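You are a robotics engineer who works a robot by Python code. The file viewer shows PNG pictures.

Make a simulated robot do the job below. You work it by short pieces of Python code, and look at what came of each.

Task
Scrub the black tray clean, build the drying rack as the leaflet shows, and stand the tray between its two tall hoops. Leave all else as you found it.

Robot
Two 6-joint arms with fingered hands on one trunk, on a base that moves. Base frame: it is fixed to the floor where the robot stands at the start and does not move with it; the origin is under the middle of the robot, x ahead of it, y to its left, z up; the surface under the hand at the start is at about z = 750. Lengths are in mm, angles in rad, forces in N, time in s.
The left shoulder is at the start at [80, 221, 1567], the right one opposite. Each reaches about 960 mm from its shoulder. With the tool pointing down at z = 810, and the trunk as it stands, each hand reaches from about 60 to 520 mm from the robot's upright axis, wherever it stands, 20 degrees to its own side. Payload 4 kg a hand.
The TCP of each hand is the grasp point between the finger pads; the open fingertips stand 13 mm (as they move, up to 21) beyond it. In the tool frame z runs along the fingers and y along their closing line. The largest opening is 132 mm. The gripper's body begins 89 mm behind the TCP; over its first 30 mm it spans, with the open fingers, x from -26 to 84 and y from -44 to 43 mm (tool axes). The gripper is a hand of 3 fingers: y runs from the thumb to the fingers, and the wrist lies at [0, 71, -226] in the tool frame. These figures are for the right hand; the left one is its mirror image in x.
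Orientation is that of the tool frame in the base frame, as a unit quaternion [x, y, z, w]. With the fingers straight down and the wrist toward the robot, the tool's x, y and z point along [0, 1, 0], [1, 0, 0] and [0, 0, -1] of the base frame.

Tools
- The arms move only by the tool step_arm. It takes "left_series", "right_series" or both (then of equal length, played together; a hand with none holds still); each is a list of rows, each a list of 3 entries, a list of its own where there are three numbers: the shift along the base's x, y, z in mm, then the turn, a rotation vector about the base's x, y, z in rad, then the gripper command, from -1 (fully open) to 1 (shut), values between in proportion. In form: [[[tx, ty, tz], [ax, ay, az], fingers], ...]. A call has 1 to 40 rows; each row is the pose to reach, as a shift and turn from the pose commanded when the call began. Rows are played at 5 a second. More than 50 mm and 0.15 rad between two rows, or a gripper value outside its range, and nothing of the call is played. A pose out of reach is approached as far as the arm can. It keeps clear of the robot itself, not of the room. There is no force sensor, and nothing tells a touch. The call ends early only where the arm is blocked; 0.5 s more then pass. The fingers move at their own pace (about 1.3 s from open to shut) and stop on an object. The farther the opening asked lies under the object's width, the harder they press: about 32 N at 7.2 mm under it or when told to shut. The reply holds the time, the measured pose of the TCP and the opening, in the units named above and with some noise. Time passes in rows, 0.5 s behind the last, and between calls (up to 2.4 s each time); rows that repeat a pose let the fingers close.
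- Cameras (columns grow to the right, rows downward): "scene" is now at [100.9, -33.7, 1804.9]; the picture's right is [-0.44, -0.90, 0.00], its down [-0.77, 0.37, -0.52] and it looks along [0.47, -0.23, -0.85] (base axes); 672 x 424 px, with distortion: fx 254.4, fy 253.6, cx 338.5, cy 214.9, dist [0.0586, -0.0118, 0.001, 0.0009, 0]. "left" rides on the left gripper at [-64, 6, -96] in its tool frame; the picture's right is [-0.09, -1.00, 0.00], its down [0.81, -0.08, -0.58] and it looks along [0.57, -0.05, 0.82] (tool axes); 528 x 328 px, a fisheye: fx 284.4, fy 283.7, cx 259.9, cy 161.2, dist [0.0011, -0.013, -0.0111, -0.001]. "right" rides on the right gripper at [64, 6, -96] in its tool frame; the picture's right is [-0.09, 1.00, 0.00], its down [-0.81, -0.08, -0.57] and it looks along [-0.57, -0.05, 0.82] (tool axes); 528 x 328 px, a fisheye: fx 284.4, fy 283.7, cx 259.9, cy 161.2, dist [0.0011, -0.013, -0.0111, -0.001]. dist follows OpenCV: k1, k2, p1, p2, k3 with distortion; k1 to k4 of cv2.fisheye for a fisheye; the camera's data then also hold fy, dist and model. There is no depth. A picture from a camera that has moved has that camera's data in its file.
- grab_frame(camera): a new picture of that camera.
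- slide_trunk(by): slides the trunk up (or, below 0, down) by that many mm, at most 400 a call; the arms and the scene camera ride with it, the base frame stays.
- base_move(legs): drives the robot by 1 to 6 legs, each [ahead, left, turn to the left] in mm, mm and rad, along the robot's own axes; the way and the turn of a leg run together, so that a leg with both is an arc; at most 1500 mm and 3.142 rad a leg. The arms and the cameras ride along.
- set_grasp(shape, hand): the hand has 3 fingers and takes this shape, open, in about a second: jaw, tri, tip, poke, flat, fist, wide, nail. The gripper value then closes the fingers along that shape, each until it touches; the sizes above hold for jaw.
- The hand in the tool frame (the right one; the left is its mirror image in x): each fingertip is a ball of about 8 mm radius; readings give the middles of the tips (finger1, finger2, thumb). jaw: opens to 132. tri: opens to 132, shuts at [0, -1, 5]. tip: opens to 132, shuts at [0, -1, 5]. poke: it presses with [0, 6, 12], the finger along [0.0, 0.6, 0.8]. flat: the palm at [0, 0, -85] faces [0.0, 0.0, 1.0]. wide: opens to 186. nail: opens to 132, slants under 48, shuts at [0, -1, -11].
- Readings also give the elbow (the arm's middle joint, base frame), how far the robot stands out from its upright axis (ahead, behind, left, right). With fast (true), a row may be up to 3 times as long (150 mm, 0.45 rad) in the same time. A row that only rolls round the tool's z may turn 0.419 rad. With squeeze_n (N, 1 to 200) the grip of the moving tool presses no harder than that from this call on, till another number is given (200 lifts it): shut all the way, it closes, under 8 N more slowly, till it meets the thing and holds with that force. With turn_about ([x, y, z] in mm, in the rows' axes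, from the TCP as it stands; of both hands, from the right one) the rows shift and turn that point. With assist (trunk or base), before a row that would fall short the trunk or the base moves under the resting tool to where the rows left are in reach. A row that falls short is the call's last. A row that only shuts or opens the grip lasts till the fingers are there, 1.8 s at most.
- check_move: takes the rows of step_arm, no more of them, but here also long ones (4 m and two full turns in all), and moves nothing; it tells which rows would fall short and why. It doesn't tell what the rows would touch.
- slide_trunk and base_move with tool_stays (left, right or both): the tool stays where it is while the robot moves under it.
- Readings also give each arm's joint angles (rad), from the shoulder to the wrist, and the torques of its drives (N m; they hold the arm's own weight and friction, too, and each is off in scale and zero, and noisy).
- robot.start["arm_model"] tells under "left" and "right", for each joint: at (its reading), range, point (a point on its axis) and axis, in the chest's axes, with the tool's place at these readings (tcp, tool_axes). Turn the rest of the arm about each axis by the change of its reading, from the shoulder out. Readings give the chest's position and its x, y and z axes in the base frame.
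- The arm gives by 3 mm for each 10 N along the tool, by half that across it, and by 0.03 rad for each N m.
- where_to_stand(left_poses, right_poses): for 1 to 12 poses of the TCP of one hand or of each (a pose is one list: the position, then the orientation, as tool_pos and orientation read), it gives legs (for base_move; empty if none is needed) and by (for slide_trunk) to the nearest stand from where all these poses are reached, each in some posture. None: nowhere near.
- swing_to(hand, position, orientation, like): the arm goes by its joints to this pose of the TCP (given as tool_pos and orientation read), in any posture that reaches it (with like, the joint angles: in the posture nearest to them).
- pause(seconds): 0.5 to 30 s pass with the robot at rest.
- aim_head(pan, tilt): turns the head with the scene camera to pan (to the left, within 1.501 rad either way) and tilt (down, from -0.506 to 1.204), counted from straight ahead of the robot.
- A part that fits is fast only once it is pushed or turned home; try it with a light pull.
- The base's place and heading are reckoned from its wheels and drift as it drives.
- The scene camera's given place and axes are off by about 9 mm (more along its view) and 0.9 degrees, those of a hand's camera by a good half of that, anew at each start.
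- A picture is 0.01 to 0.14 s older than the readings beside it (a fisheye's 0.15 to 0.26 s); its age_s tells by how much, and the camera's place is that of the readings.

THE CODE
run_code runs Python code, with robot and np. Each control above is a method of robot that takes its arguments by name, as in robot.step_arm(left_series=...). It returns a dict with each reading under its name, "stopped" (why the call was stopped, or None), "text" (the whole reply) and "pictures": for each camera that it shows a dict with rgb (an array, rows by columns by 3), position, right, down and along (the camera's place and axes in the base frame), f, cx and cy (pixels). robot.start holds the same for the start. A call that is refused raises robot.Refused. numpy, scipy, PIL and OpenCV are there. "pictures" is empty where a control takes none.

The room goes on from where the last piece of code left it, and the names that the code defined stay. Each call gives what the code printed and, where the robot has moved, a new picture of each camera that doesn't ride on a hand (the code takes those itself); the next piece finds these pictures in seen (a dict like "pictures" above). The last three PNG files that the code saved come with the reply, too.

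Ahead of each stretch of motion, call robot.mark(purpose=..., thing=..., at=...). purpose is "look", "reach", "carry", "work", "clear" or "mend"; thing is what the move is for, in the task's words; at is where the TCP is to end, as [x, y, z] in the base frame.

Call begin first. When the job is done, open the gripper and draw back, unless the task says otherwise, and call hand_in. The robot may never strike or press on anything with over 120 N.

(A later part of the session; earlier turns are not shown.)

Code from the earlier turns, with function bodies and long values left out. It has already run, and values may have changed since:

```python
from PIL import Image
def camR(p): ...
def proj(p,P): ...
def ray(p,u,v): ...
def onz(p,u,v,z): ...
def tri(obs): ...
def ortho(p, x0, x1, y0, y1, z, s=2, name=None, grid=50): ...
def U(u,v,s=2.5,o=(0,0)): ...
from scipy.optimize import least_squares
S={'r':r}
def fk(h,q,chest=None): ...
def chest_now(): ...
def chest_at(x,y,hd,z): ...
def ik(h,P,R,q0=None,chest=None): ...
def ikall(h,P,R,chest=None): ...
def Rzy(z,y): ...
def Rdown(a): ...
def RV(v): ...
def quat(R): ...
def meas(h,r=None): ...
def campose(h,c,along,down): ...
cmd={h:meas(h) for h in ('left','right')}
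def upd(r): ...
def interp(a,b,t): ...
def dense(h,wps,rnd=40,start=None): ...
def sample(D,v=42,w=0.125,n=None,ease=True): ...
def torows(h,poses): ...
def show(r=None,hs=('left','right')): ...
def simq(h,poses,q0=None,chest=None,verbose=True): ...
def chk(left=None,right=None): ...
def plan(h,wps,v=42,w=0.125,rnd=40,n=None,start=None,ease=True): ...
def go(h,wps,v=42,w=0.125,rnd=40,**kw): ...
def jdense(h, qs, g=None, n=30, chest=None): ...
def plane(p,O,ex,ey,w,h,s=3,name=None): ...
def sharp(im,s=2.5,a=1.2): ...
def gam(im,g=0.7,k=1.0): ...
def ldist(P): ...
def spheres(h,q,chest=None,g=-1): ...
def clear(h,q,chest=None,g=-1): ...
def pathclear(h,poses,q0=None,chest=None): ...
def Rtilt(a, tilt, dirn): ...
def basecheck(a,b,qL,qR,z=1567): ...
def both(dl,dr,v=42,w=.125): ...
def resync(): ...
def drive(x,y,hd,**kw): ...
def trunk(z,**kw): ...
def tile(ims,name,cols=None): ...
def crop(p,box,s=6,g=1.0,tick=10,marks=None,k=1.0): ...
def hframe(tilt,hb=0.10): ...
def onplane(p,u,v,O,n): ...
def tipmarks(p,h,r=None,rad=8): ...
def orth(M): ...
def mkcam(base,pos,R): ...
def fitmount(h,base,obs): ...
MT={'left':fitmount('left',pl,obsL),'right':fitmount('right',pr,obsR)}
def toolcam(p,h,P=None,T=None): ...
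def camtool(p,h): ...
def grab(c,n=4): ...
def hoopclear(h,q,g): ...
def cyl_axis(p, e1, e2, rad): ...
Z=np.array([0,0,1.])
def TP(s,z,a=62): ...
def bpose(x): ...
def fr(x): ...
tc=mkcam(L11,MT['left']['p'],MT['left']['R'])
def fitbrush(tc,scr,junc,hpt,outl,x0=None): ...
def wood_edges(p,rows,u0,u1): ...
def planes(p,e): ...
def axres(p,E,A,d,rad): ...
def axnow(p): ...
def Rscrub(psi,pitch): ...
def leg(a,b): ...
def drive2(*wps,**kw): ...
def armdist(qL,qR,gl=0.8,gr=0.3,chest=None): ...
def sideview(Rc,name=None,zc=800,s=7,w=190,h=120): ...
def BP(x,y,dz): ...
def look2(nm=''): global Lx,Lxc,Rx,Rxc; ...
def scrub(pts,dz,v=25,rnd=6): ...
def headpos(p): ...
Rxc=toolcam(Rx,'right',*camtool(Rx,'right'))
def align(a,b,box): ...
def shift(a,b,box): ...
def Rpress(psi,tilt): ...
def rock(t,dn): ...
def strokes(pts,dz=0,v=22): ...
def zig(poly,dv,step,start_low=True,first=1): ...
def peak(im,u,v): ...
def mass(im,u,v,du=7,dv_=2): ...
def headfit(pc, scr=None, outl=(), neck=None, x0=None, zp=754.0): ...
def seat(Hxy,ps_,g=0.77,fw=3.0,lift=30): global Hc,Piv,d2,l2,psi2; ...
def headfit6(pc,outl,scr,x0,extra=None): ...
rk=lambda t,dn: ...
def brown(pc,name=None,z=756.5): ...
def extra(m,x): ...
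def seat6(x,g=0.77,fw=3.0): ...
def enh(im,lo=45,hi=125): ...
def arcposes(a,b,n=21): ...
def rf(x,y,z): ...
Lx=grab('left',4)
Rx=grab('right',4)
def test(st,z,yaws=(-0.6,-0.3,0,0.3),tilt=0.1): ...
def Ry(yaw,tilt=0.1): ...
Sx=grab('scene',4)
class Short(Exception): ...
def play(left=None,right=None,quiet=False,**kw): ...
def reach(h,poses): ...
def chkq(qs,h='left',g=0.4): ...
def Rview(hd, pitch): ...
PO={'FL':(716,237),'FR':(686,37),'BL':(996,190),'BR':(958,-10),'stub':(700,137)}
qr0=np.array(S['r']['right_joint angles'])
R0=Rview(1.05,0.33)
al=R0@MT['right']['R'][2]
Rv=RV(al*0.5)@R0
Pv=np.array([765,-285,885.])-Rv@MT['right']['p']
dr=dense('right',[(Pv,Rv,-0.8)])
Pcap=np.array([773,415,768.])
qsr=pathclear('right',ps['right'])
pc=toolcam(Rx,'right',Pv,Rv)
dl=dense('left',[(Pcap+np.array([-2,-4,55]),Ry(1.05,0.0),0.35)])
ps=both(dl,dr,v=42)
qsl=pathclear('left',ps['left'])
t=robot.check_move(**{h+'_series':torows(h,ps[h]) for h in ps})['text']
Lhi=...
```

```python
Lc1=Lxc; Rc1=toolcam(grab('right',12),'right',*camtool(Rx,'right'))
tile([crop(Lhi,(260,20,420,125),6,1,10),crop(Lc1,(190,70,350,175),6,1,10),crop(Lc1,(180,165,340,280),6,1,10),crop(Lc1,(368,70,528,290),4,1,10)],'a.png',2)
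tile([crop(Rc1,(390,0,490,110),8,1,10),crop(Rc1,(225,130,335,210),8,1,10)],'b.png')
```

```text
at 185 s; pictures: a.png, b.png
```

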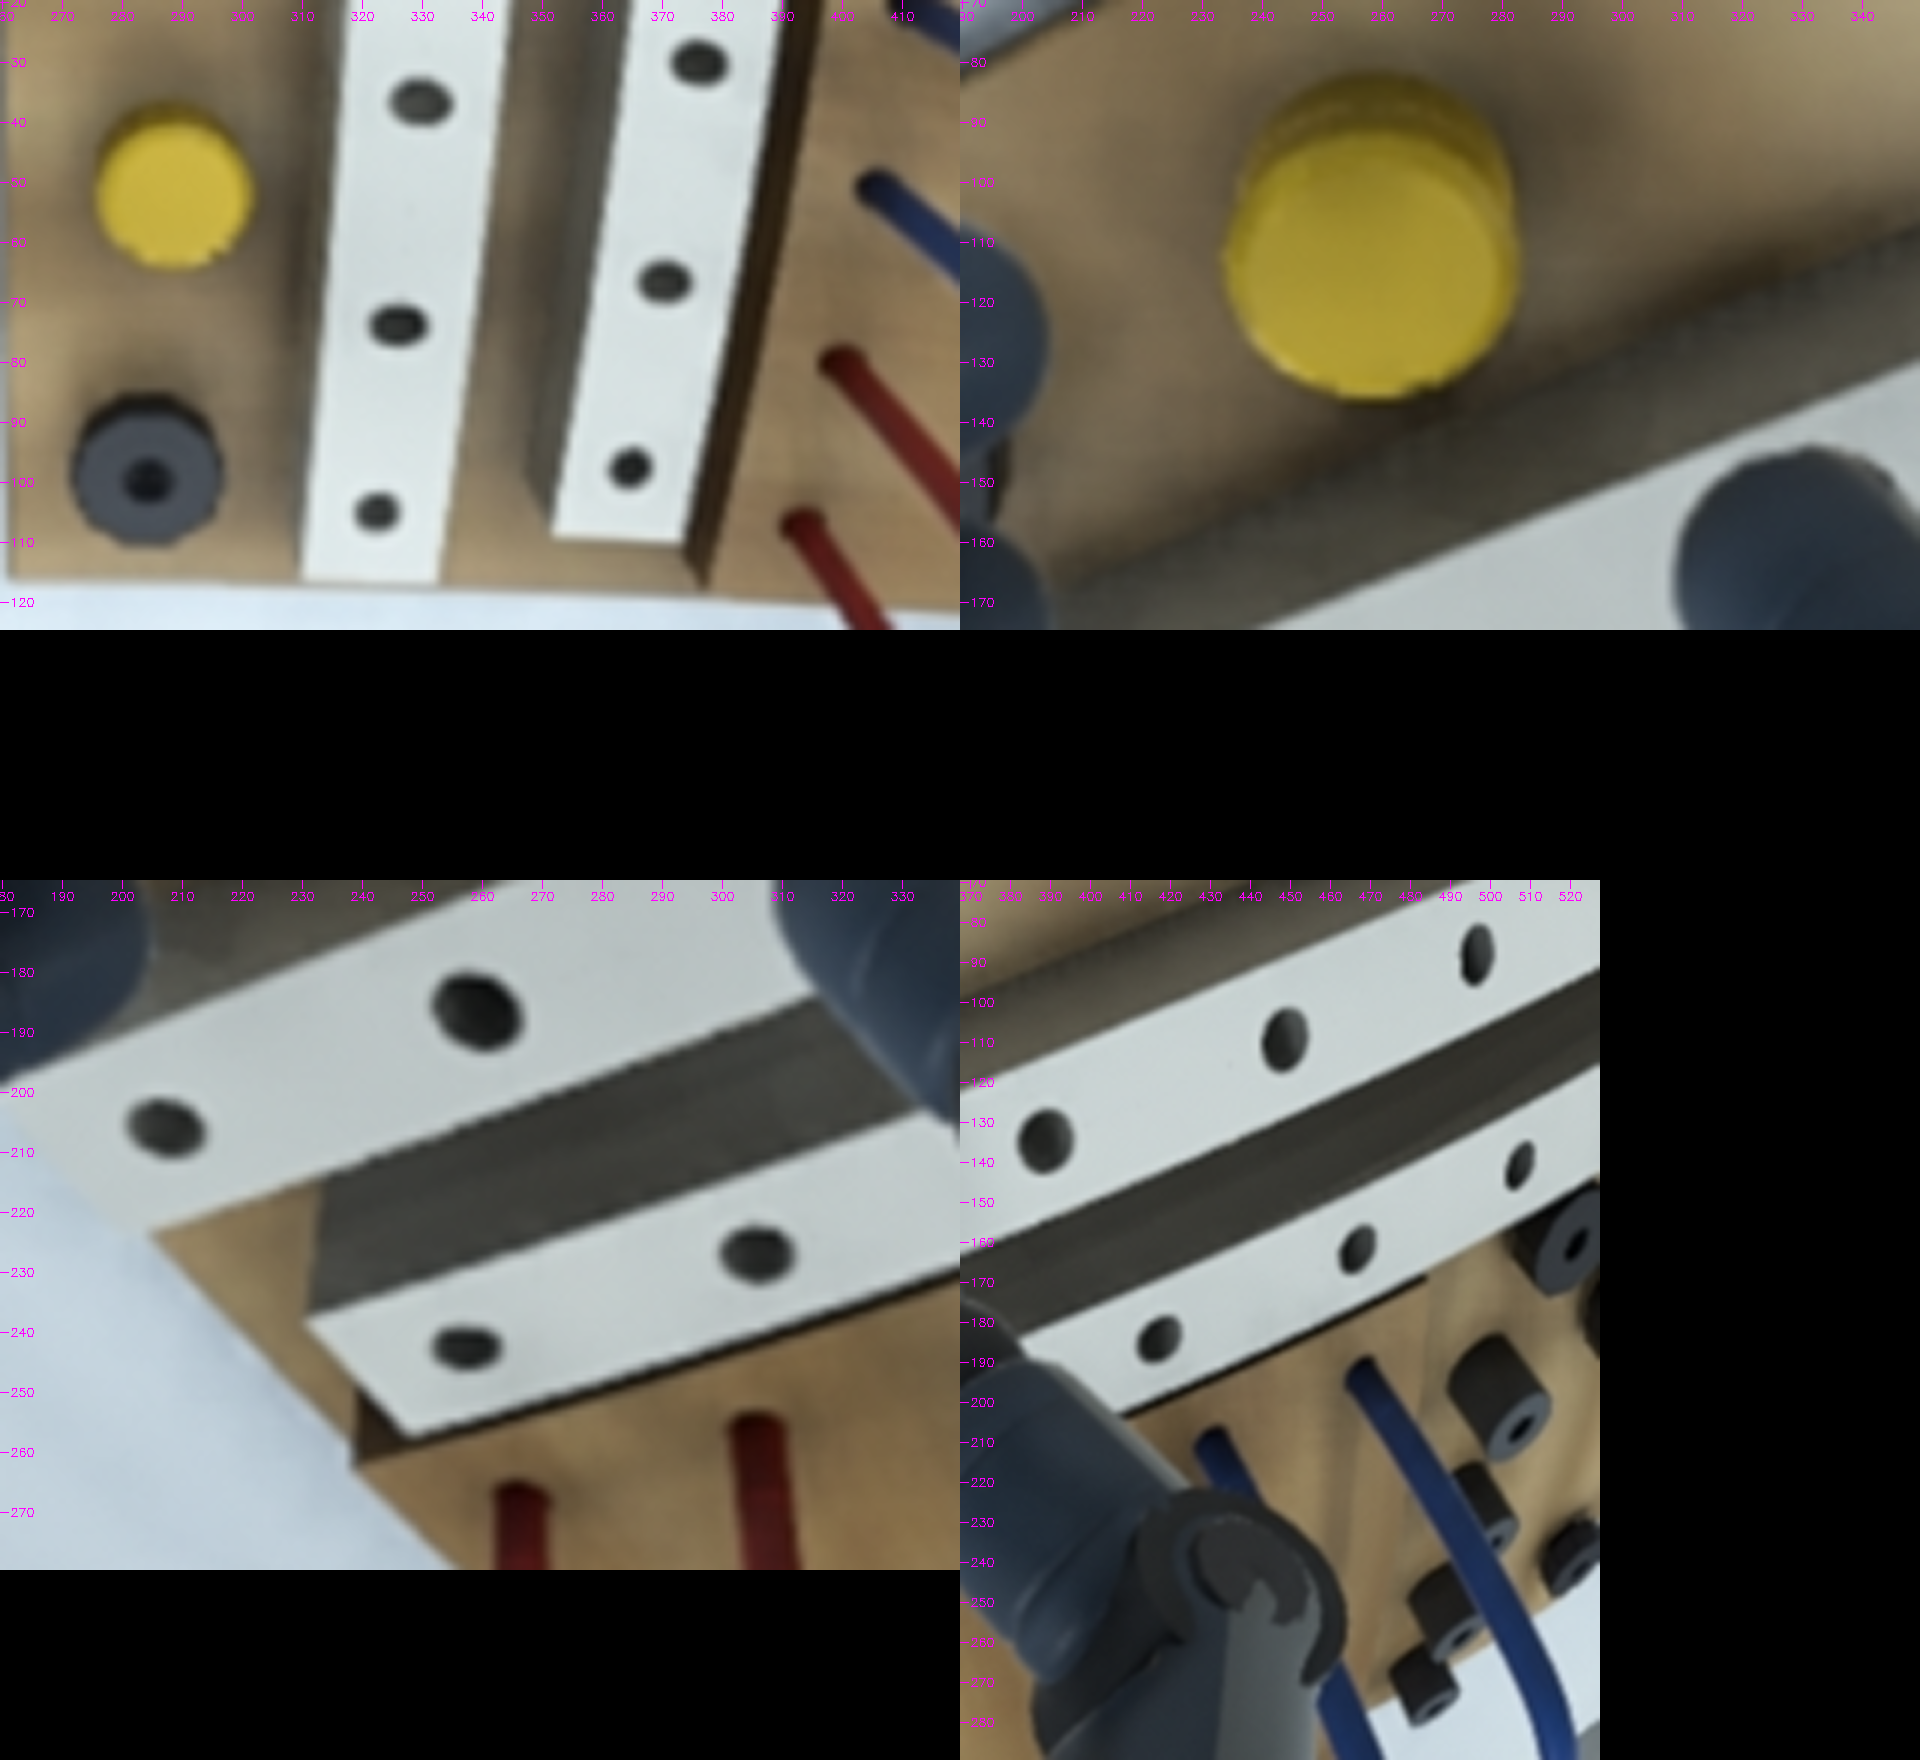

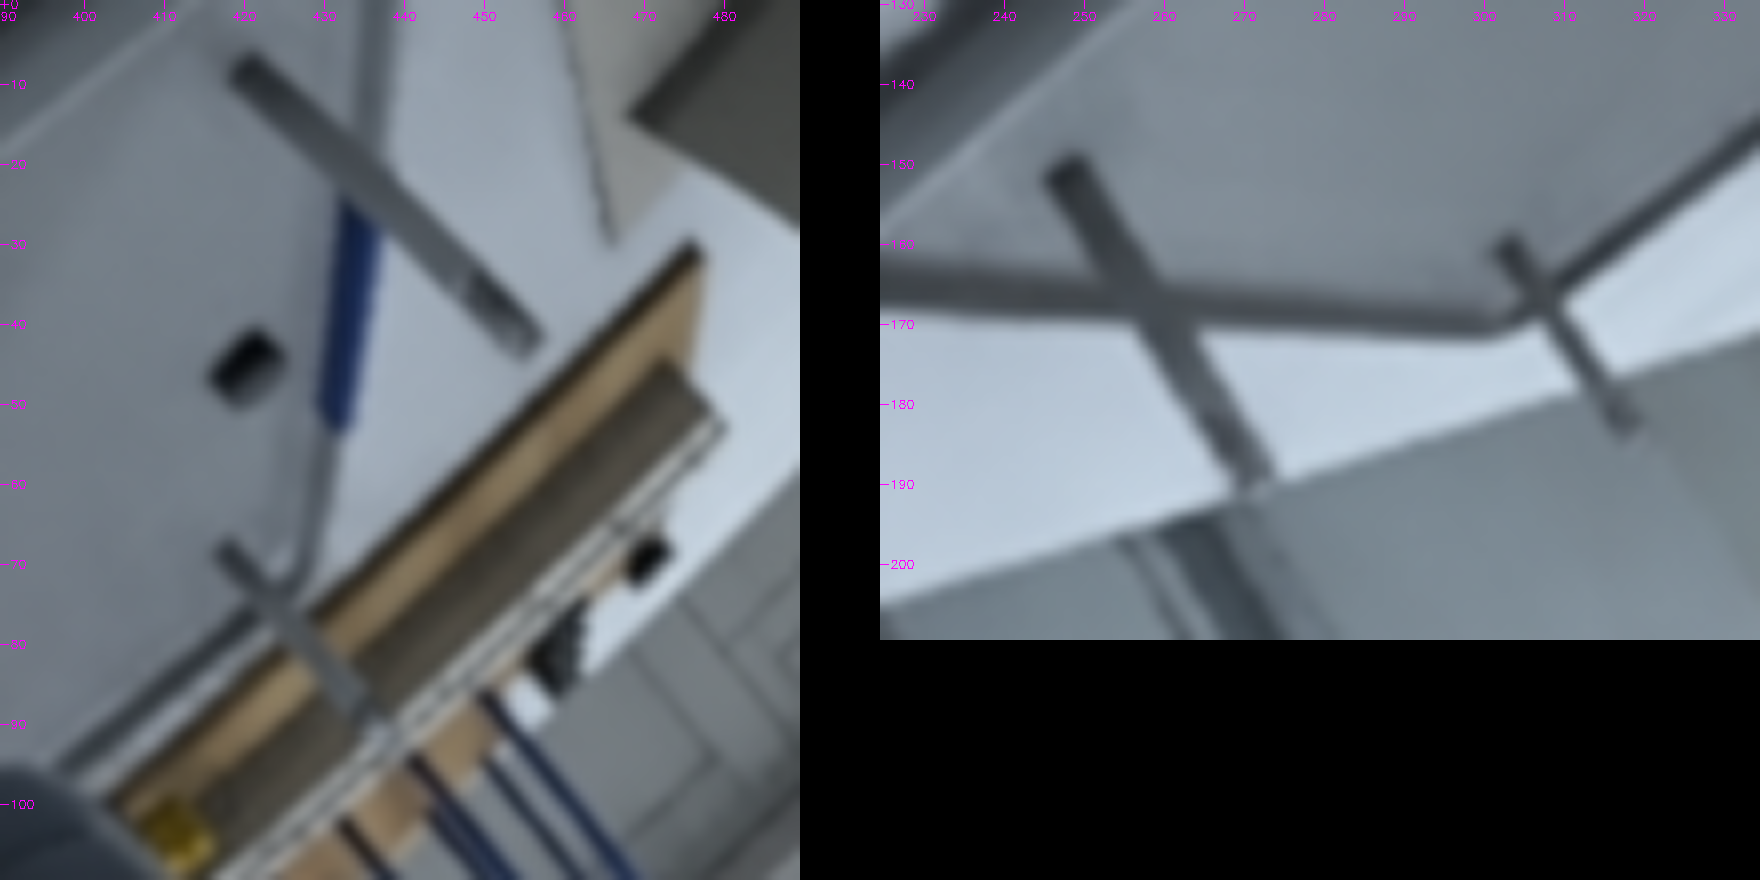

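```python
def T(name,*obs):
    X,res=tri(list(obs)); print(name,X,res); return X
capT=T('cap top',(Lhi,288.8,52.2),(Lc1,258.3,114.2))
T('rail1 h8',(Lhi,322.5,105),(Lc1,207.3,206.2)); T('rail1 h7',(Lhi,326,74),(Lc1,259.3,186.5))
T('rail2 h8',(Lhi,364.7,97.7),(Lc1,257.5,242.7)); T('rail2 h7',(Lhi,370.4,66.7),(Lc1,305.8,227))
T('rail2 corner',(Lhi,351.5,109),(Lc1,230.3,238.5)); T('rail2 bottom corner',(Lhi,347.3,99),(Lc1,233.5,212))
T('red1',(Lhi,393.3,107),(Lc1,266.7,268)); T('red2',(Lhi,400,80),(Lc1,305.7,256.5))
T('block corner',(Lhi,377,118),(Lc1,238,262.5))
T('board corner',(Lhi,260.7,116.5),(Rc1,403,99.5))
tile([crop(Sx,(283,245,383,355),9,1,10)],'a.png')
```

```text
cap top [773.31 415.27 769.45] [[0.0, 0.0], [0.0, -0.0]]
rail1 h8 [828.65 456.84 779.47] [[-0.0, 0.2], [0.3, -0.1]]
rail1 h7 [790.85 455.09 779.42] [[-0.0, -0.1], [-0.1, 0.1]]
rail2 h8 [814.49 503.74 779.87] [[0.0, -0.1], [-0.1, 0.0]]
rail2 h7 [776.79 501.96 779.81] [[-0.0, -0.2], [-0.2, 0.1]]
rail2 corner [830.22 491.1  780.33] [[0.0, -0.0], [-0.0, 0.0]]
rail2 bottom corner [832.58 494.22 749.83] [[0.1, -0.6], [-0.7, 0.4]]
red1 [825.44 545.94 774.17] [[0.0, -0.1], [-0.1, 0.1]]
red2 [789.88 544.67 773.58] [[0.0, -0.1], [-0.1, 0.1]]
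block corner [843.65 528.92 773.82] [[-0.1, 0.4], [0.6, -0.3]]
board corner [808.71 385.61 769.34] [[-1.9, -35.1], [-4.7, 15.8]]
at 185 s; pictures: a.png
```

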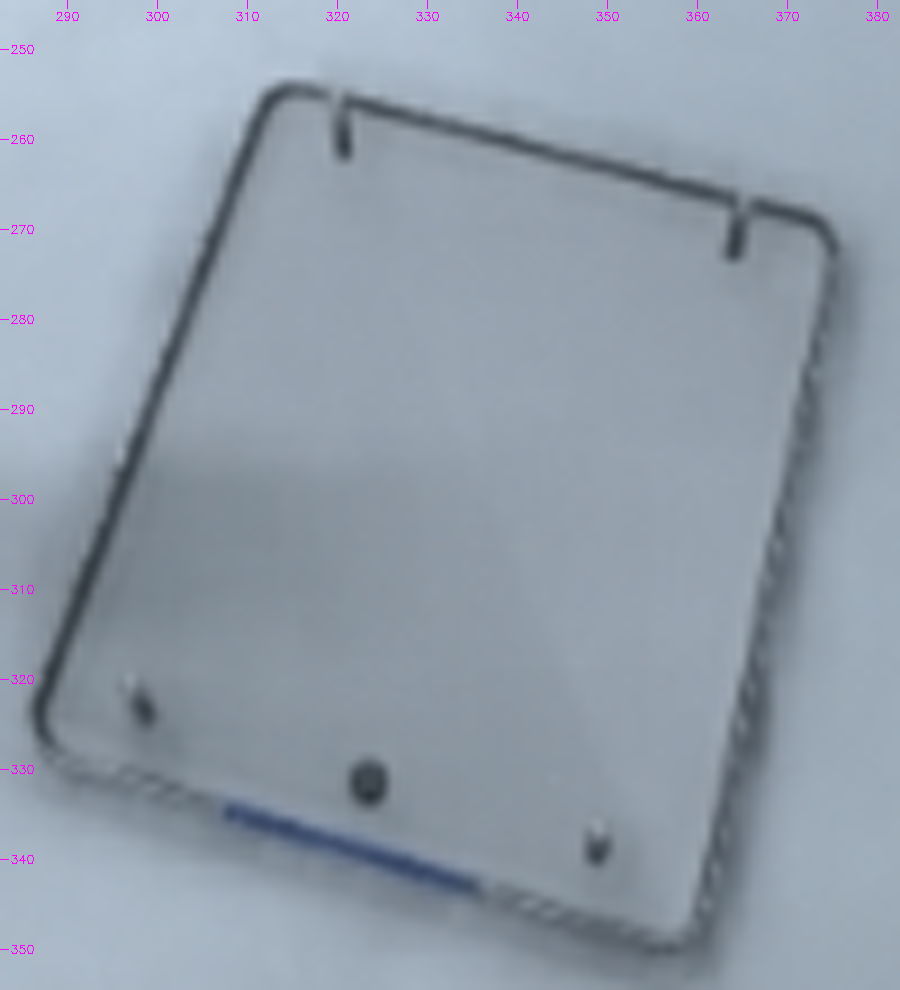

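```python
a=onz(Lc1,233.6,114,capT[2]); b=onz(Lc1,283,114,capT[2]); rc=np.linalg.norm(a-b)/2; print('r',rc)
dc=Lc1['position']-capT; dc[2]=0; dc/=np.linalg.norm(dc)
for z in (750,752,754,756): print(z,proj(Lc1,np.r_[(capT+dc*rc)[:2],z]))
Ss=grab('scene',8)
for nm,s,r_ in (('FLb',(298.7,324),(418,68.5)),('FRb',(348.7,339.5),(420,8)),('BLb',(320.7,261.3),(302.6,160.5)),('BRb',(364,272.7),(247.5,150.5)),('stub',(323.5,331.5),(421,46.5)),
   ('FLt',(297,320.3),(438,92.5)),('FRt',(349,336.3),(456,43.3)),('BLt',(319.8,255),(317.7,183)),('BRt',(365,267),(271.8,190))):
    T(nm,(Ss,*s),(Rc1,*r_))
T('BLb',(Lhi,36,158),(Rc1,302.6,160.5));T('BLt',(Lhi,20,180),(Rc1,317.7,183))
T('cap',(Lhi,288.8,52.2),(Lc1,258.3,114.2),(Rc1,413,106))
tile([crop(Lhi,(0,140,60,200),9,1,10),crop(Rc1,(395,85,435,125),12,1,10,marks=proj(Rc1,[capT]))],'a.png')
```

```text
r 13.593709945674938
750 [[259.56  79.54]]
752 [[259.52  80.62]]
754 [[259.48  81.73]]
756 [[259.44  82.86]]
FLb [717.13 232.78 757.83] [[-0.0, 1.1], [-1.0, 1.7]]
FRb [680.35  34.8  758.07] [[0.2, 1.0], [-1.3, 2.4]]
BLb [987.63 183.6  756.47] [[-0.3, 0.8], [-1.1, 1.6]]
BRb [950.09 -13.03 756.  ] [[-0.4, 0.9], [-1.9, 2.9]]
stub [698.84 132.89 762.  ] [[0.1, 0.9], [-1.0, 1.6]]
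FLt [718.02 232.4  813.4 ] [[-0.0, 1.0], [-1.0, 1.6]]
FRt [680.74  35.67 815.95] [[0.2, 1.1], [-1.5, 2.4]]
BLt [991.   186.11 808.19] [[-0.6, 1.2], [-1.8, 2.6]]
BRt [950.83 -12.24 814.8 ] [[-0.5, 0.9], [-2.1, 3.1]]
BLb [914.16  39.15 794.65] [[-0.2, 1.3], [0.2, -1.6]]
BLt [915.08  32.53 836.04] [[0.6, -2.7], [-0.0, 3.4]]
cap [770.95 414.6  771.45] [[-0.3, -1.5], [3.4, -1.1], [-0.8, 1.2]]
at 185 s; pictures: a.png
```

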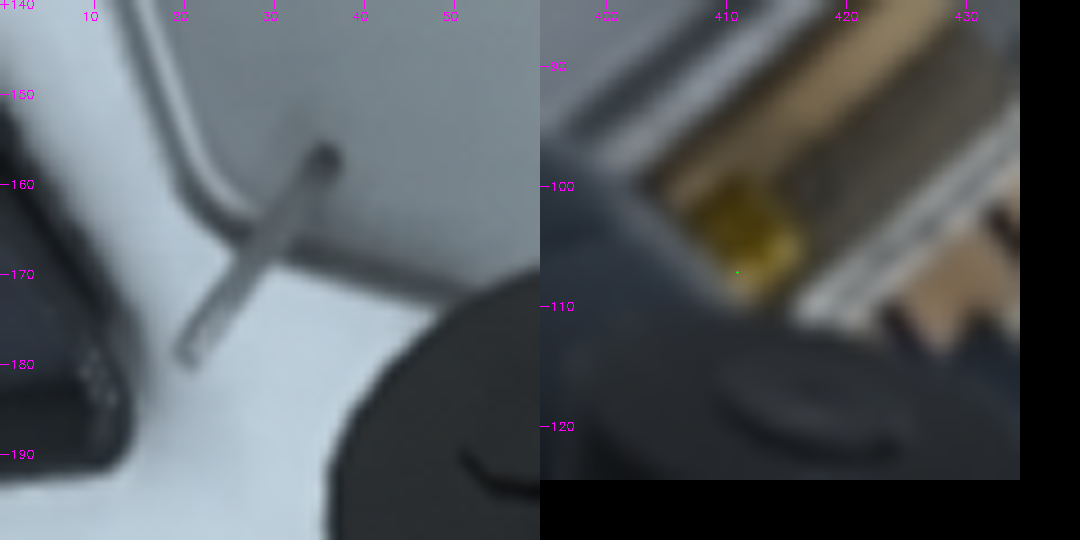

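```python
T('BRb',(Lhi,36,157.5),(Rc1,247.5,150.5));T('BRt',(Lhi,20,179.5),(Rc1,271.8,190))
def off(h='left',p=None):
    p=p or (Lx if h=='left' else Rx); return camtool(p,h)[0]-cmd[h][0]
def gsteps(P,R,gs): return [(P,R,g) for g in gs]
Rg=Ry(1.2,0); o=off(); Pg=np.r_[capT[:2],769.8]-Rg@np.array([0,1.2,0])-o; print(o,Pg)
ps=plan('left',[(Pg+Z*24,Rg,0.5),(Pg,Rg,0.5)],v=16,rnd=8)
robot.mark(purpose='reach',thing='yellow cap',at=Pg.round().tolist())
play(left=ps); look2()
```

```text
BRb [946.18 -11.7  754.42] [[-0.0, 0.1], [0.0, -0.1]]
BRt [946.07 -11.63 813.04] [[-0.1, 0.3], [0.0, -0.4]]
[ 1.95  1.29 -2.7 ] [770.24 414.41 772.5 ]
left t 186.0 pos [769.2 416.8 774. ] err [-1.04  2.39  1.5 ] rot [0.005, -0.004, -0.002] gap 32.9 q [ 0.69  0.08  0.    0.94 -0.48 -1.55 -0.65] tq [-0.62  4.8   0.56  2.13  0.29  0.25 -0.07]
cam-derived minus cmd [0.79 1.77 0.19] [-2.31  0.61  1.75] [[-11.5, 23.8, 4.8], [12.3, 24.6, 4.2], [0.6, -25.4, 4.3]]
at 186 s; pictures: scene, a.png
```

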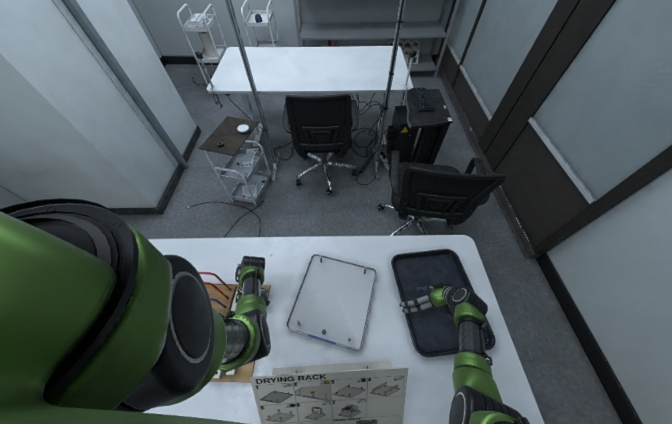

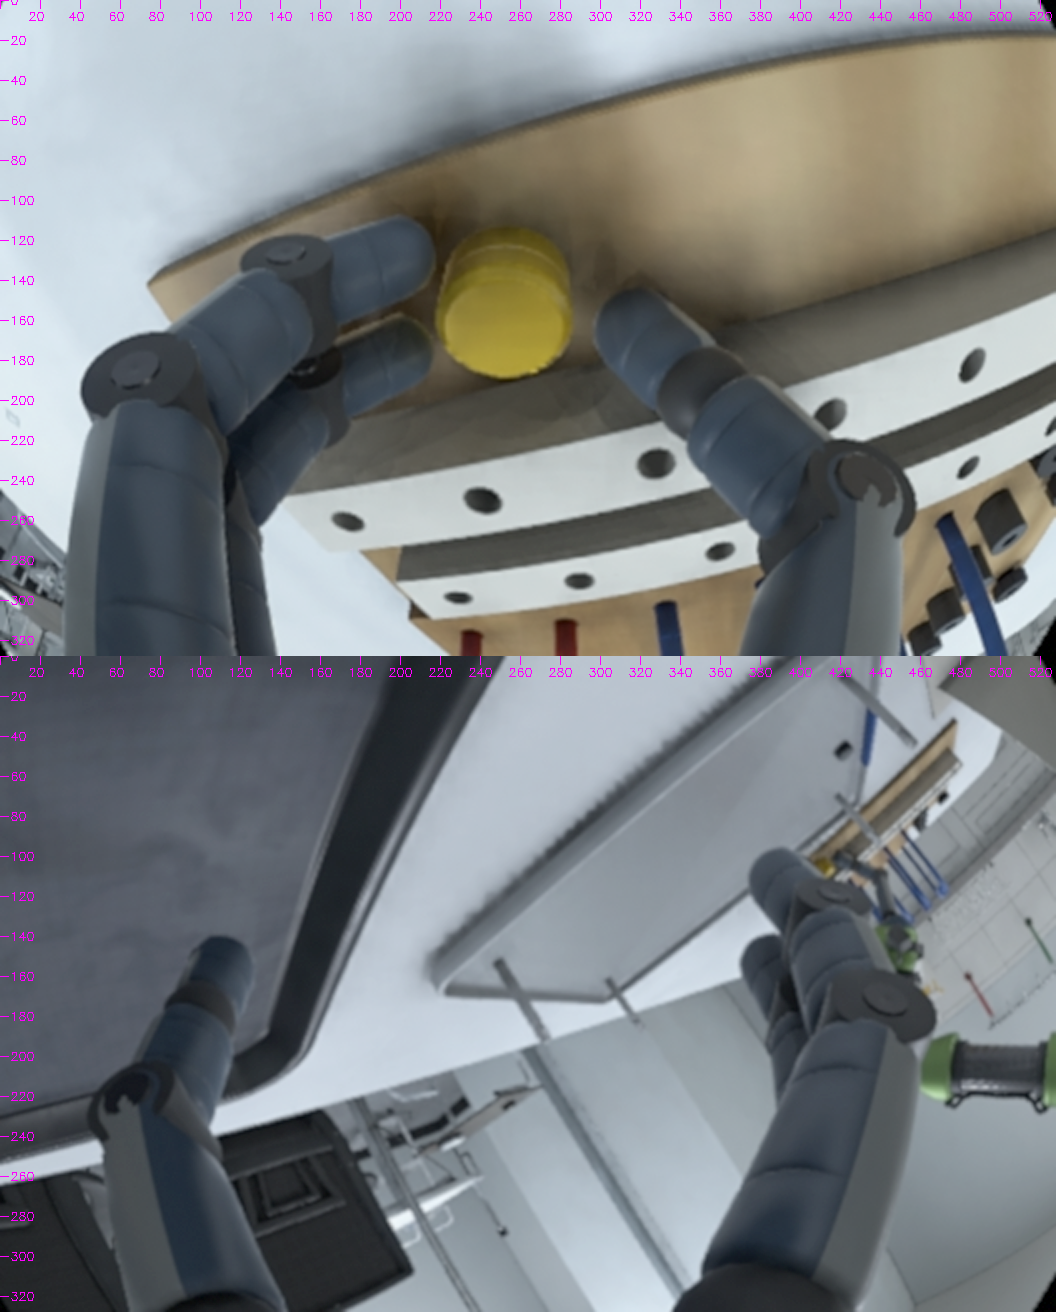

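```python
Pc,Tc=camtool(Lx,'left')
print(proj(Lxc,[capT]),Tc.T@(capT-Pc))
def circ(c,r,n=60): a=np.linspace(0,2*np.pi,n); return np.c_[c[0]+r*np.cos(a),c[1]+r*np.sin(a),np.full(n,c[2])]
Image.fromarray(crop(Lx,(170,90,350,210),6,1,10,marks=list(proj(Lxc,circ(capT,13.6)))+list(proj(Lxc,circ(capT-Z*16,13.6)))+tipmarks(Lxc,'left'))).save('a.png')
```

```text
[[248.17 158.67]] [-0.03  2.45  3.23]
at 186 s; pictures: a.png
```

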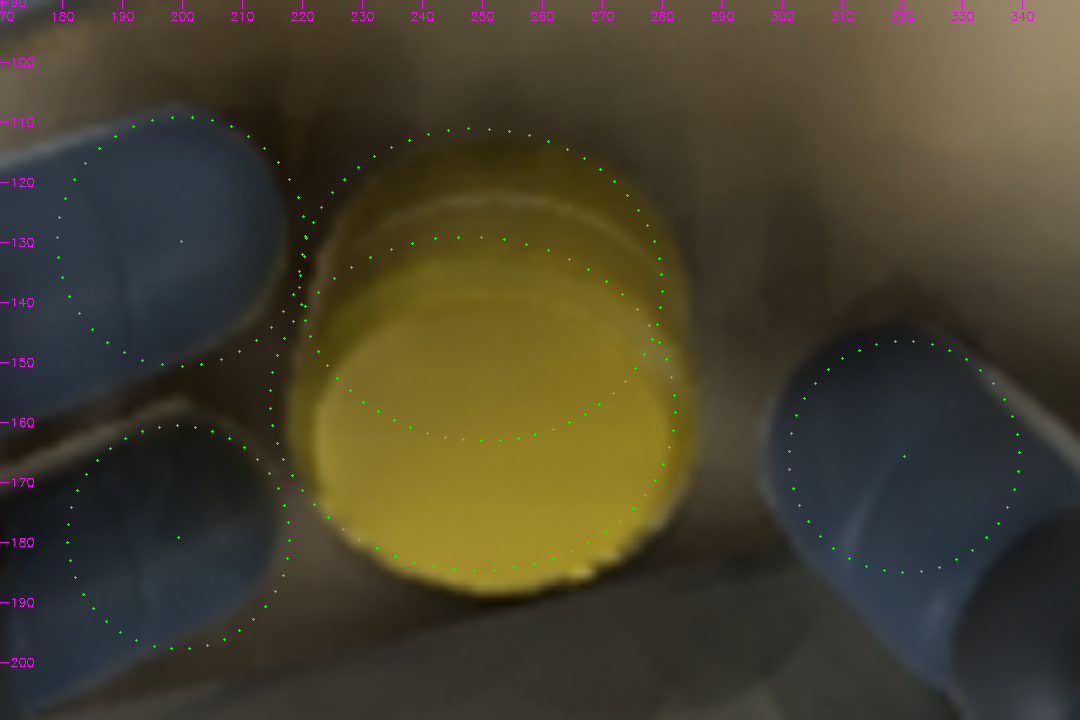

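```python
Pg2=Pg-Z*2.3
play(left=gsteps(Pg2,Rg,[0.5,0.57,0.63,0.69,0.75]))
Lx=grab('left',4); capG=Lx; print(S['r']['left_fingertips'])
stub=np.array([696,134,762.]); Rs=Ry(0.4,0)
ps=plan('left',[(Pg2+Z*55,Rg),(np.array([765,300,860.]),Ry(0.8,0)),(np.r_[stub[:2],835],Rs)],v=36,rnd=50)
qs=pathclear('left',ps+[(np.r_[stub[:2],770],Rs,0.75)]); print(reach('left',ps)[:150])
Image.fromarray(crop(Lx,(170,90,350,210),6,1,10)).save('a.png')
```

```text
left t 187.2 pos [770.4 416.  771.5] err [0.16 1.59 1.3 ] rot [-0.002, -0.008, -0.002] gap 26.9 q [ 0.69  0.09  0.    0.93 -0.47 -1.54 -0.65] tq [ 0.18  4.35  0.57  2.42 -0.5  -0.19  0.  ]
[[-12.0, 19.0, 2.9], [11.3, 15.3, 3.0], [-0.4, -14.9, 0.1]]
left rows 12 worst err 0.0 max jump 0.31 end [-0.47 -0.11  0.    1.14 -0.28 -1.68 -0.37] min [-0.47 -0.24  0.    1.04 -0.49 -1.89 -0.77] max [ 0.68  0.05  0.    1.53 -0.28 -1.62 -0.37]
  clear {'leaf': 47, 'red': 72, 'blue': 74}
every row is in reach
left fingertips at the last pose, as now bent (base frame): [[691.0, 113.0, 830.0], [712.0, 127.0, 830.0], [689.0, 149.0, 833.0]
at 187 s; pictures: scene, a.png
```

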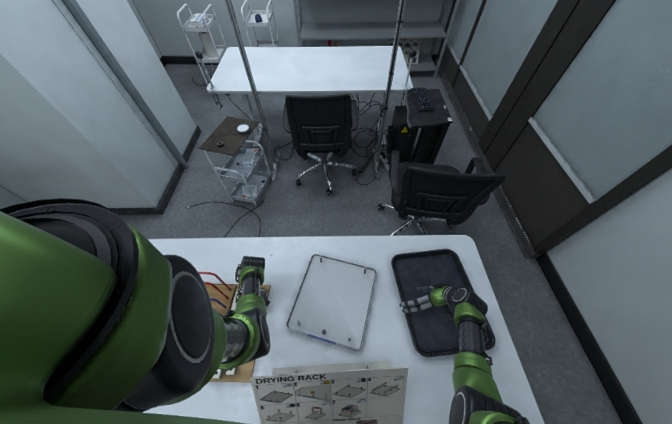

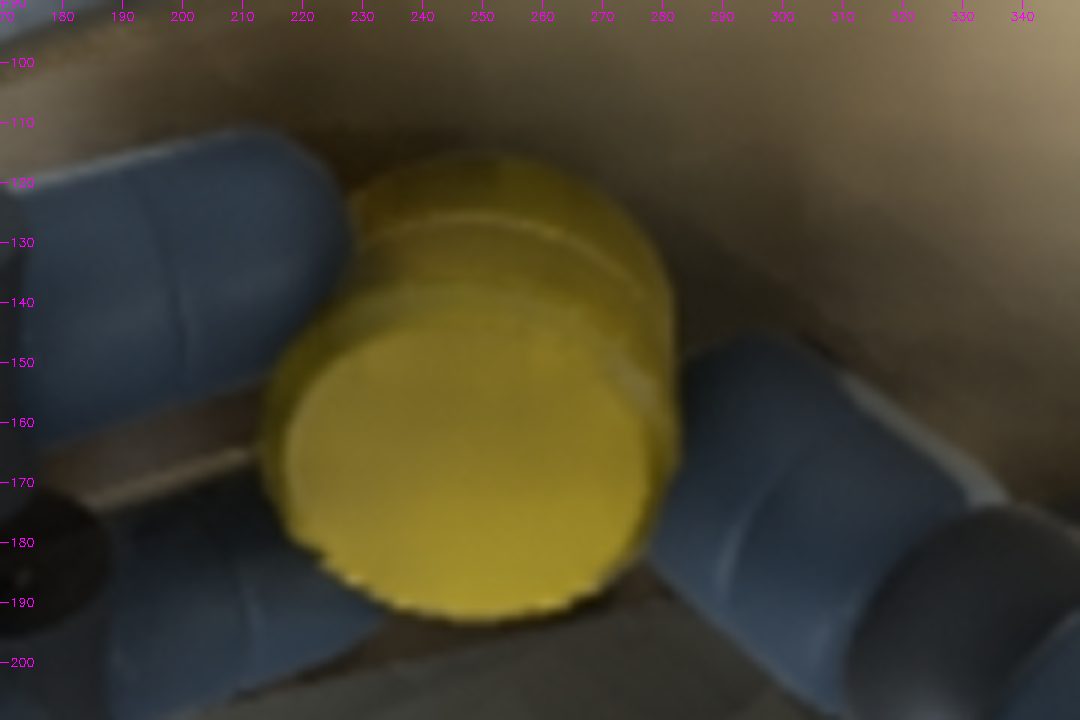

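```python
robot.mark(purpose='carry',thing='yellow cap to the drain stub',at=[696,134,772])
play(left=ps); look2(); Lc2=Lxc; Rc2=Rxc
```

```text
left t 189.9 pos [695.9 135.1 831.5] err [-0.1  1.1 -3.5] rot [0.004, -0.009, -0.001] gap 25.3 q [-0.48 -0.22  0.    1.46 -0.29 -1.88 -0.42] tq [-0.34  3.03  0.59  4.25 -0.19 -0.33 -0.09]
cam-derived minus cmd [ 1.08  0.88 -2.72] [-1.84  0.6   1.7 ] [[-12.3, 19.3, 3.3], [11.8, 14.0, 2.7], [-0.5, -15.4, 0.2]]
at 190 s; pictures: scene, a.png
```

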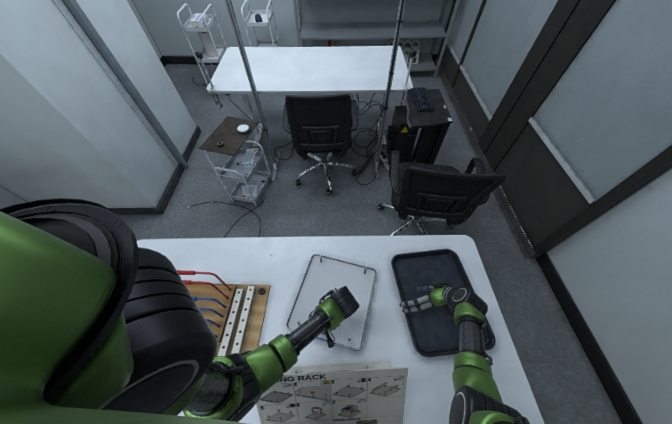

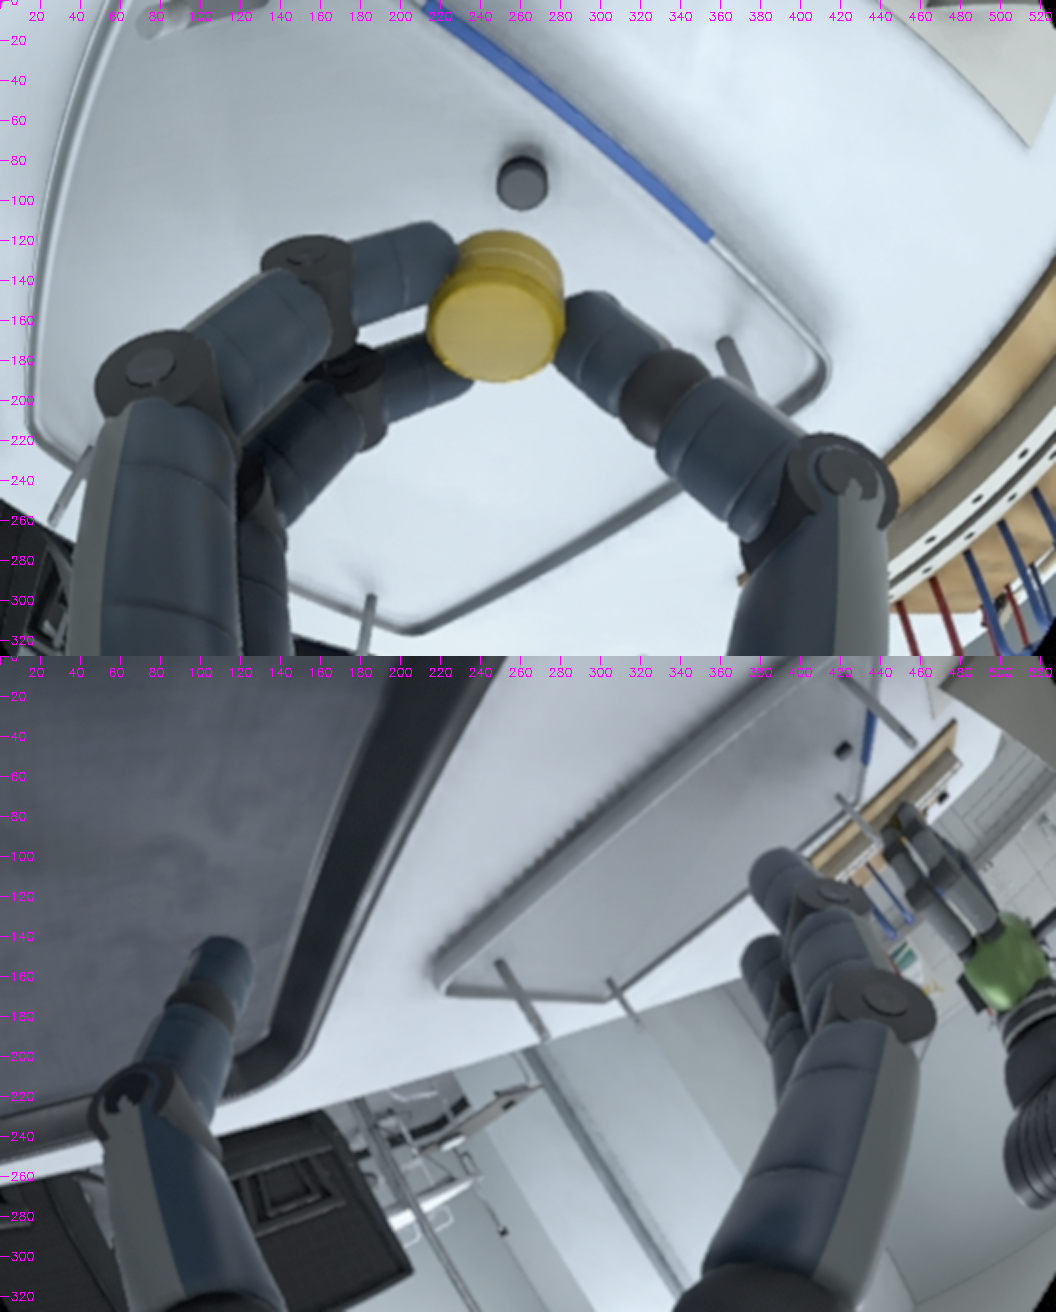

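```python
from scipy.ndimage import map_coordinates, gaussian_filter
def snap(p,uv,nrm,w=3.0,sig=0.6):
    im=p['rgb'].astype(float); s=np.arange(-w,w+.01,0.1)
    pts=uv[:,None,:]+s[None,:,None]*nrm[:,None,:]
    G=0
    for c in range(3):
        v=map_coordinates(gaussian_filter(im[...,c],sig),[pts[...,1],pts[...,0]],order=3,mode='nearest'); G=G+np.gradient(v,axis=1)**2
    G=np.sqrt(G)*np.exp(-(s/(1.6*w))**2); i=G.argmax(1)
    return uv+s[i][:,None]*nrm,G.max(1)*10
def fitcurves(model,x0,w=(4,2.5,1.5),prior=None,verbose=True):
    # model(x) -> list of (picture, Nx3 polyline)
    x=np.array(x0,float)
    for ww in w:
        obs=[]
        for p,C in model(x):
            uv=proj(p,C); t=np.gradient(uv,axis=0); t/=np.linalg.norm(t,axis=1)[:,None]+1e-9; n=np.c_[t[:,1],-t[:,0]]
            e,g=snap(p,uv,n,ww); obs.append((e,n,np.minimum(g/6,1)))
        def f(x):
            r=[((proj(p,C)-e)*n).sum(1)*g for (p,C),(e,n,g) in zip(model(x),obs)]
            if prior: r.append(np.array(prior(x),float))
            return np.concatenate(r)
        s=least_squares(f,x,loss='soft_l1',f_scale=0.4,x_scale='jac'); x=s.x
    if verbose: print('fit',np.round(x,3).tolist(),'rms',round(float(np.sqrt(np.mean(s.fun**2))),2))
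    return x
def arc(c,r,a0,a1,n=30,R=np.eye(3)): a=np.linspace(a0,a1,n); return np.array(c)+np.c_[r*np.cos(a),r*np.sin(a),np.zeros(n)]@R.T
def bear(p,c): d=p['position']-c; return np.arctan2(d[1],d[0])
def sides(p,c,r,z0,z1,n=8):
    b=bear(p,np.r_[c[:2],0]); D=np.linalg.norm((p['position']-np.r_[c[:2],0])[:2]); a=np.arccos(min(r/D,1))
    return [np.c_[np.full(n,c[0]+r*np.cos(b+s*a)),np.full(n,c[1]+r*np.sin(b+s*a)),np.linspace(z0,z1,n)] for s in (1,-1)]
def marks(model,x,p): return [u for q,C in model(x) if q is p for u in proj(p,C)]
Rc2=toolcam(grab('right',12),'right',*camtool(Rx,'right'))
def mstub(x):
    c=x[:3]; r=x[3]; b=bear(Lc2,c); br=bear(Rc2,c)
    return [(Lc2,arc(c,r,0,6.2,40)),(Lc2,arc([c[0],c[1],x[4]],r,b-1,b+1,14)),(Rc2,arc(c,r,br+2,br+4.28,8)),(Rc2,arc([c[0],c[1],x[4]],r,br-1.1,br+1.1,8))]+[(Rc2,C) for C in sides(Rc2,c,r,x[4]+1.5,c[2]-1.5,5)]
X=T('stub',(Lc2,261,93.5),(Rc2,422.3,48))
xs=fitcurves(mstub,[*X,7.8,X[2]-9],w=(2,1.5,1))
tcL=mkcam(Lc2,tc['position'],camR(tc))
def mcap(x,p=None):
    p=p or tcL; R=RV([x[3],x[4],0]); c=x[:3]
    return [(p,arc(c+R@np.array([0,0,16.]),13.3,np.pi-1.1,np.pi+0.75,20,R)),(p,arc(c+R@np.array([0,0,0.7]),13.0,-0.9,1.0,20,R)),(p,arc(c+R@np.array([0,0,1.6]),13.6,1.35,2.1,6,R)),(p,arc(c+R@np.array([0,0,2.]),13.6,-1.9,-1.5,4,R))]
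xc=fitcurves(mcap,[0.5,2.5,0.5,0,0],prior=lambda x:[x[3]*10,x[4]*30,(x[2]-0.5)*0.5])
tile([crop(Lc2,(200,65,310,200),7,1,10,marks=marks(mstub,xs,Lc2)+marks(mcap,xc,tcL)),crop(Rc2,(405,25,475,105),12,.8,10,marks=marks(mstub,xs,Rc2))],'a.png')
```

```text
stub [695.02 136.78 762.4 ] [[-0.2, 0.9], [0.1, -0.3]]
fit [694.19, 136.191, 762.908, 7.917, 757.182] rms 0.29
fit [-2.497, 2.681, -5.073, 0.014, -0.005] rms 0.55
at 190 s; pictures: a.png
```

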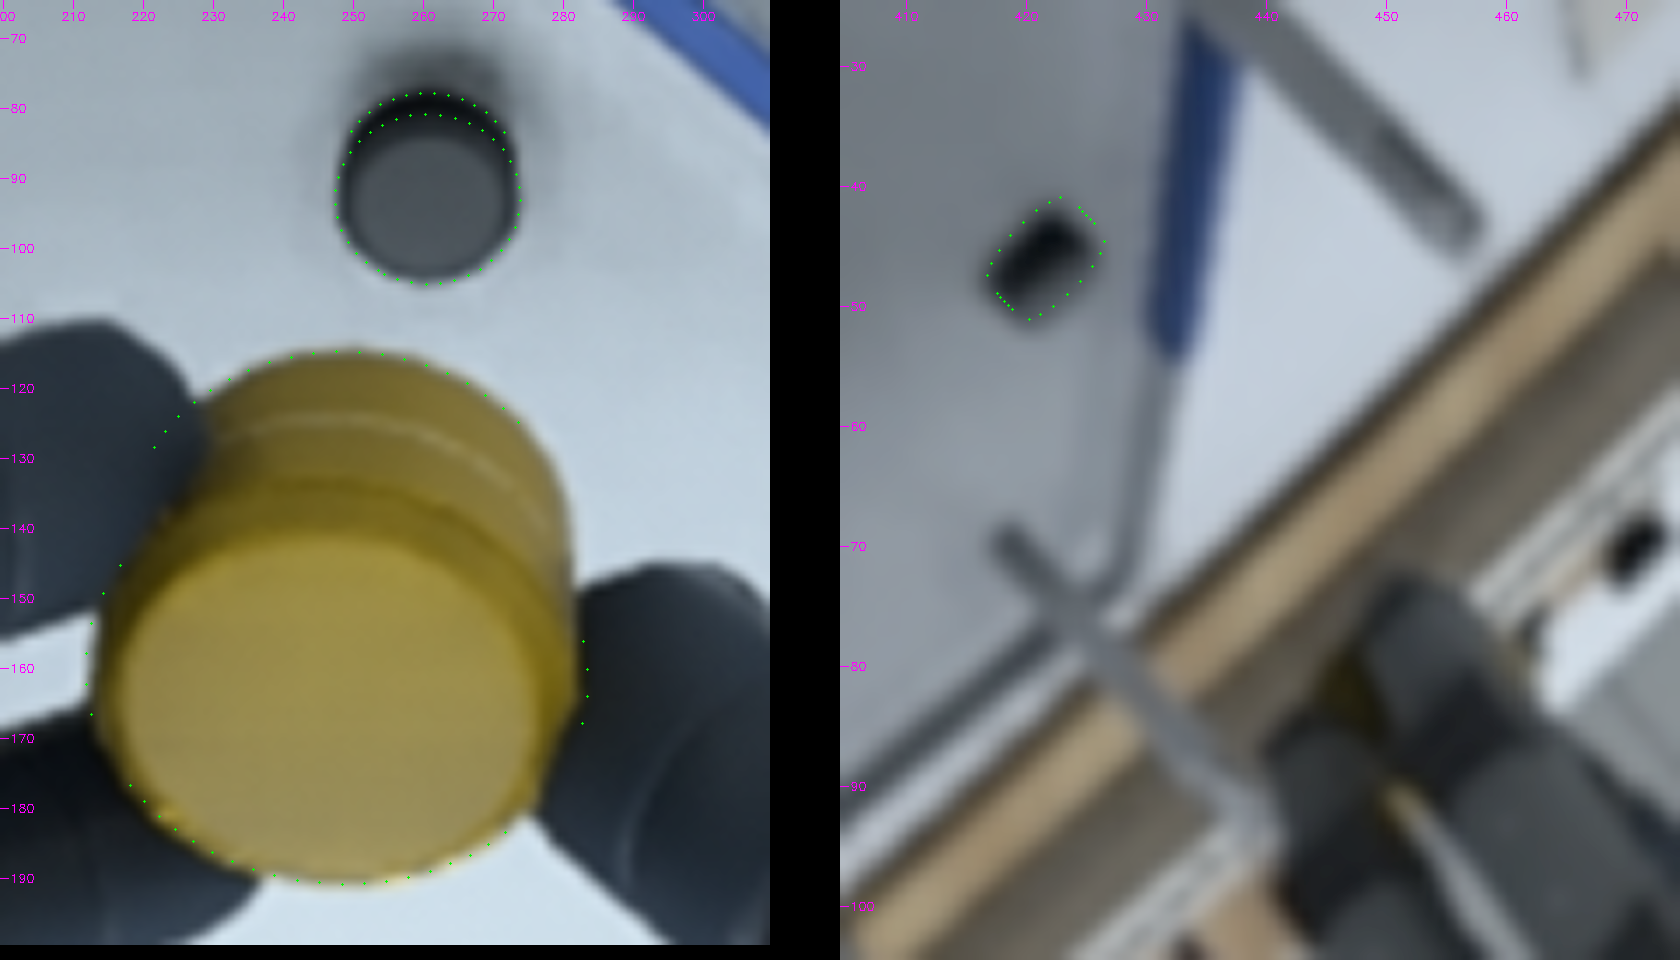

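```python
capGc=toolcam(capG,'left',*camtool(capG,'left'))
def capcurves(p,cb,r,h,c,R=np.eye(3),near=(-1.1,1.1),far=(-1.0,1.0),sd=(1,1)):
    # cb: bottom centre; silhouettes of a cylinder with chamfer c on top
    loc=R.T@(p['position']-cb); b=np.arctan2(loc[1],loc[0]); up=R[:,2]; a=np.arccos(r/np.hypot(loc[0],loc[1]))
    out=[(p,arc(cb,r,b+near[0],b+near[1],20,R)),(p,arc(cb+up*h,r-c,b+far[0],b+far[1],20,R)),(p,arc(cb+up*(h-c),r,b+np.pi+far[0],b+np.pi+far[1],20,R))]
    for s,use in zip((1,-1),sd):
        if use: out.append((p,arc(cb+up*(h-c),r,b+s*(a+0.1),b+s*(a+0.55),6,R)))
    return out
def mj(x):
    cb=x[:3]; r,h,c=x[3:6]
    return capcurves(Lhi,cb,r,h,c)+capcurves(Lc1,cb,r,h,c)+capcurves(capGc,np.array([x[6],x[7],x[2]]),r,h,c,RV([x[8],x[9],0]),near=(-0.7,1.1),sd=(0,1))
Pc,Tc=camtool(capG,'left'); print(Pc)
X0=onz(capGc,247.5,168,769.5)
xj=fitcurves(mj,[773.3,415.3,753.6,13.6,16,1.6,X0[0],X0[1],0,0],w=(3,2,1.5),prior=lambda x:[x[8]*200,x[9]*200])
print(Tc.T@(np.array([xj[6],xj[7],xj[2]])-Pc))
tile([crop(Lhi,(268,30,310,72),14,1,10,marks=marks(mj,xj,Lhi)),crop(Lc1,(225,75,295,145),9,1,10,marks=marks(mj,xj,Lc1)),crop(capGc,(205,108,295,200),7,1,10,marks=marks(mj,xj,capGc))],'a.png')
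```

```text
[772.27 415.97 771.71]
fit [773.346, 415.192, 754.699, 13.727, 14.021, 0.853, 776.538, 420.02, -0.003, 0.001] rms 0.41
[ 5.33  2.32 17.04]
at 190 s; pictures: a.png
```

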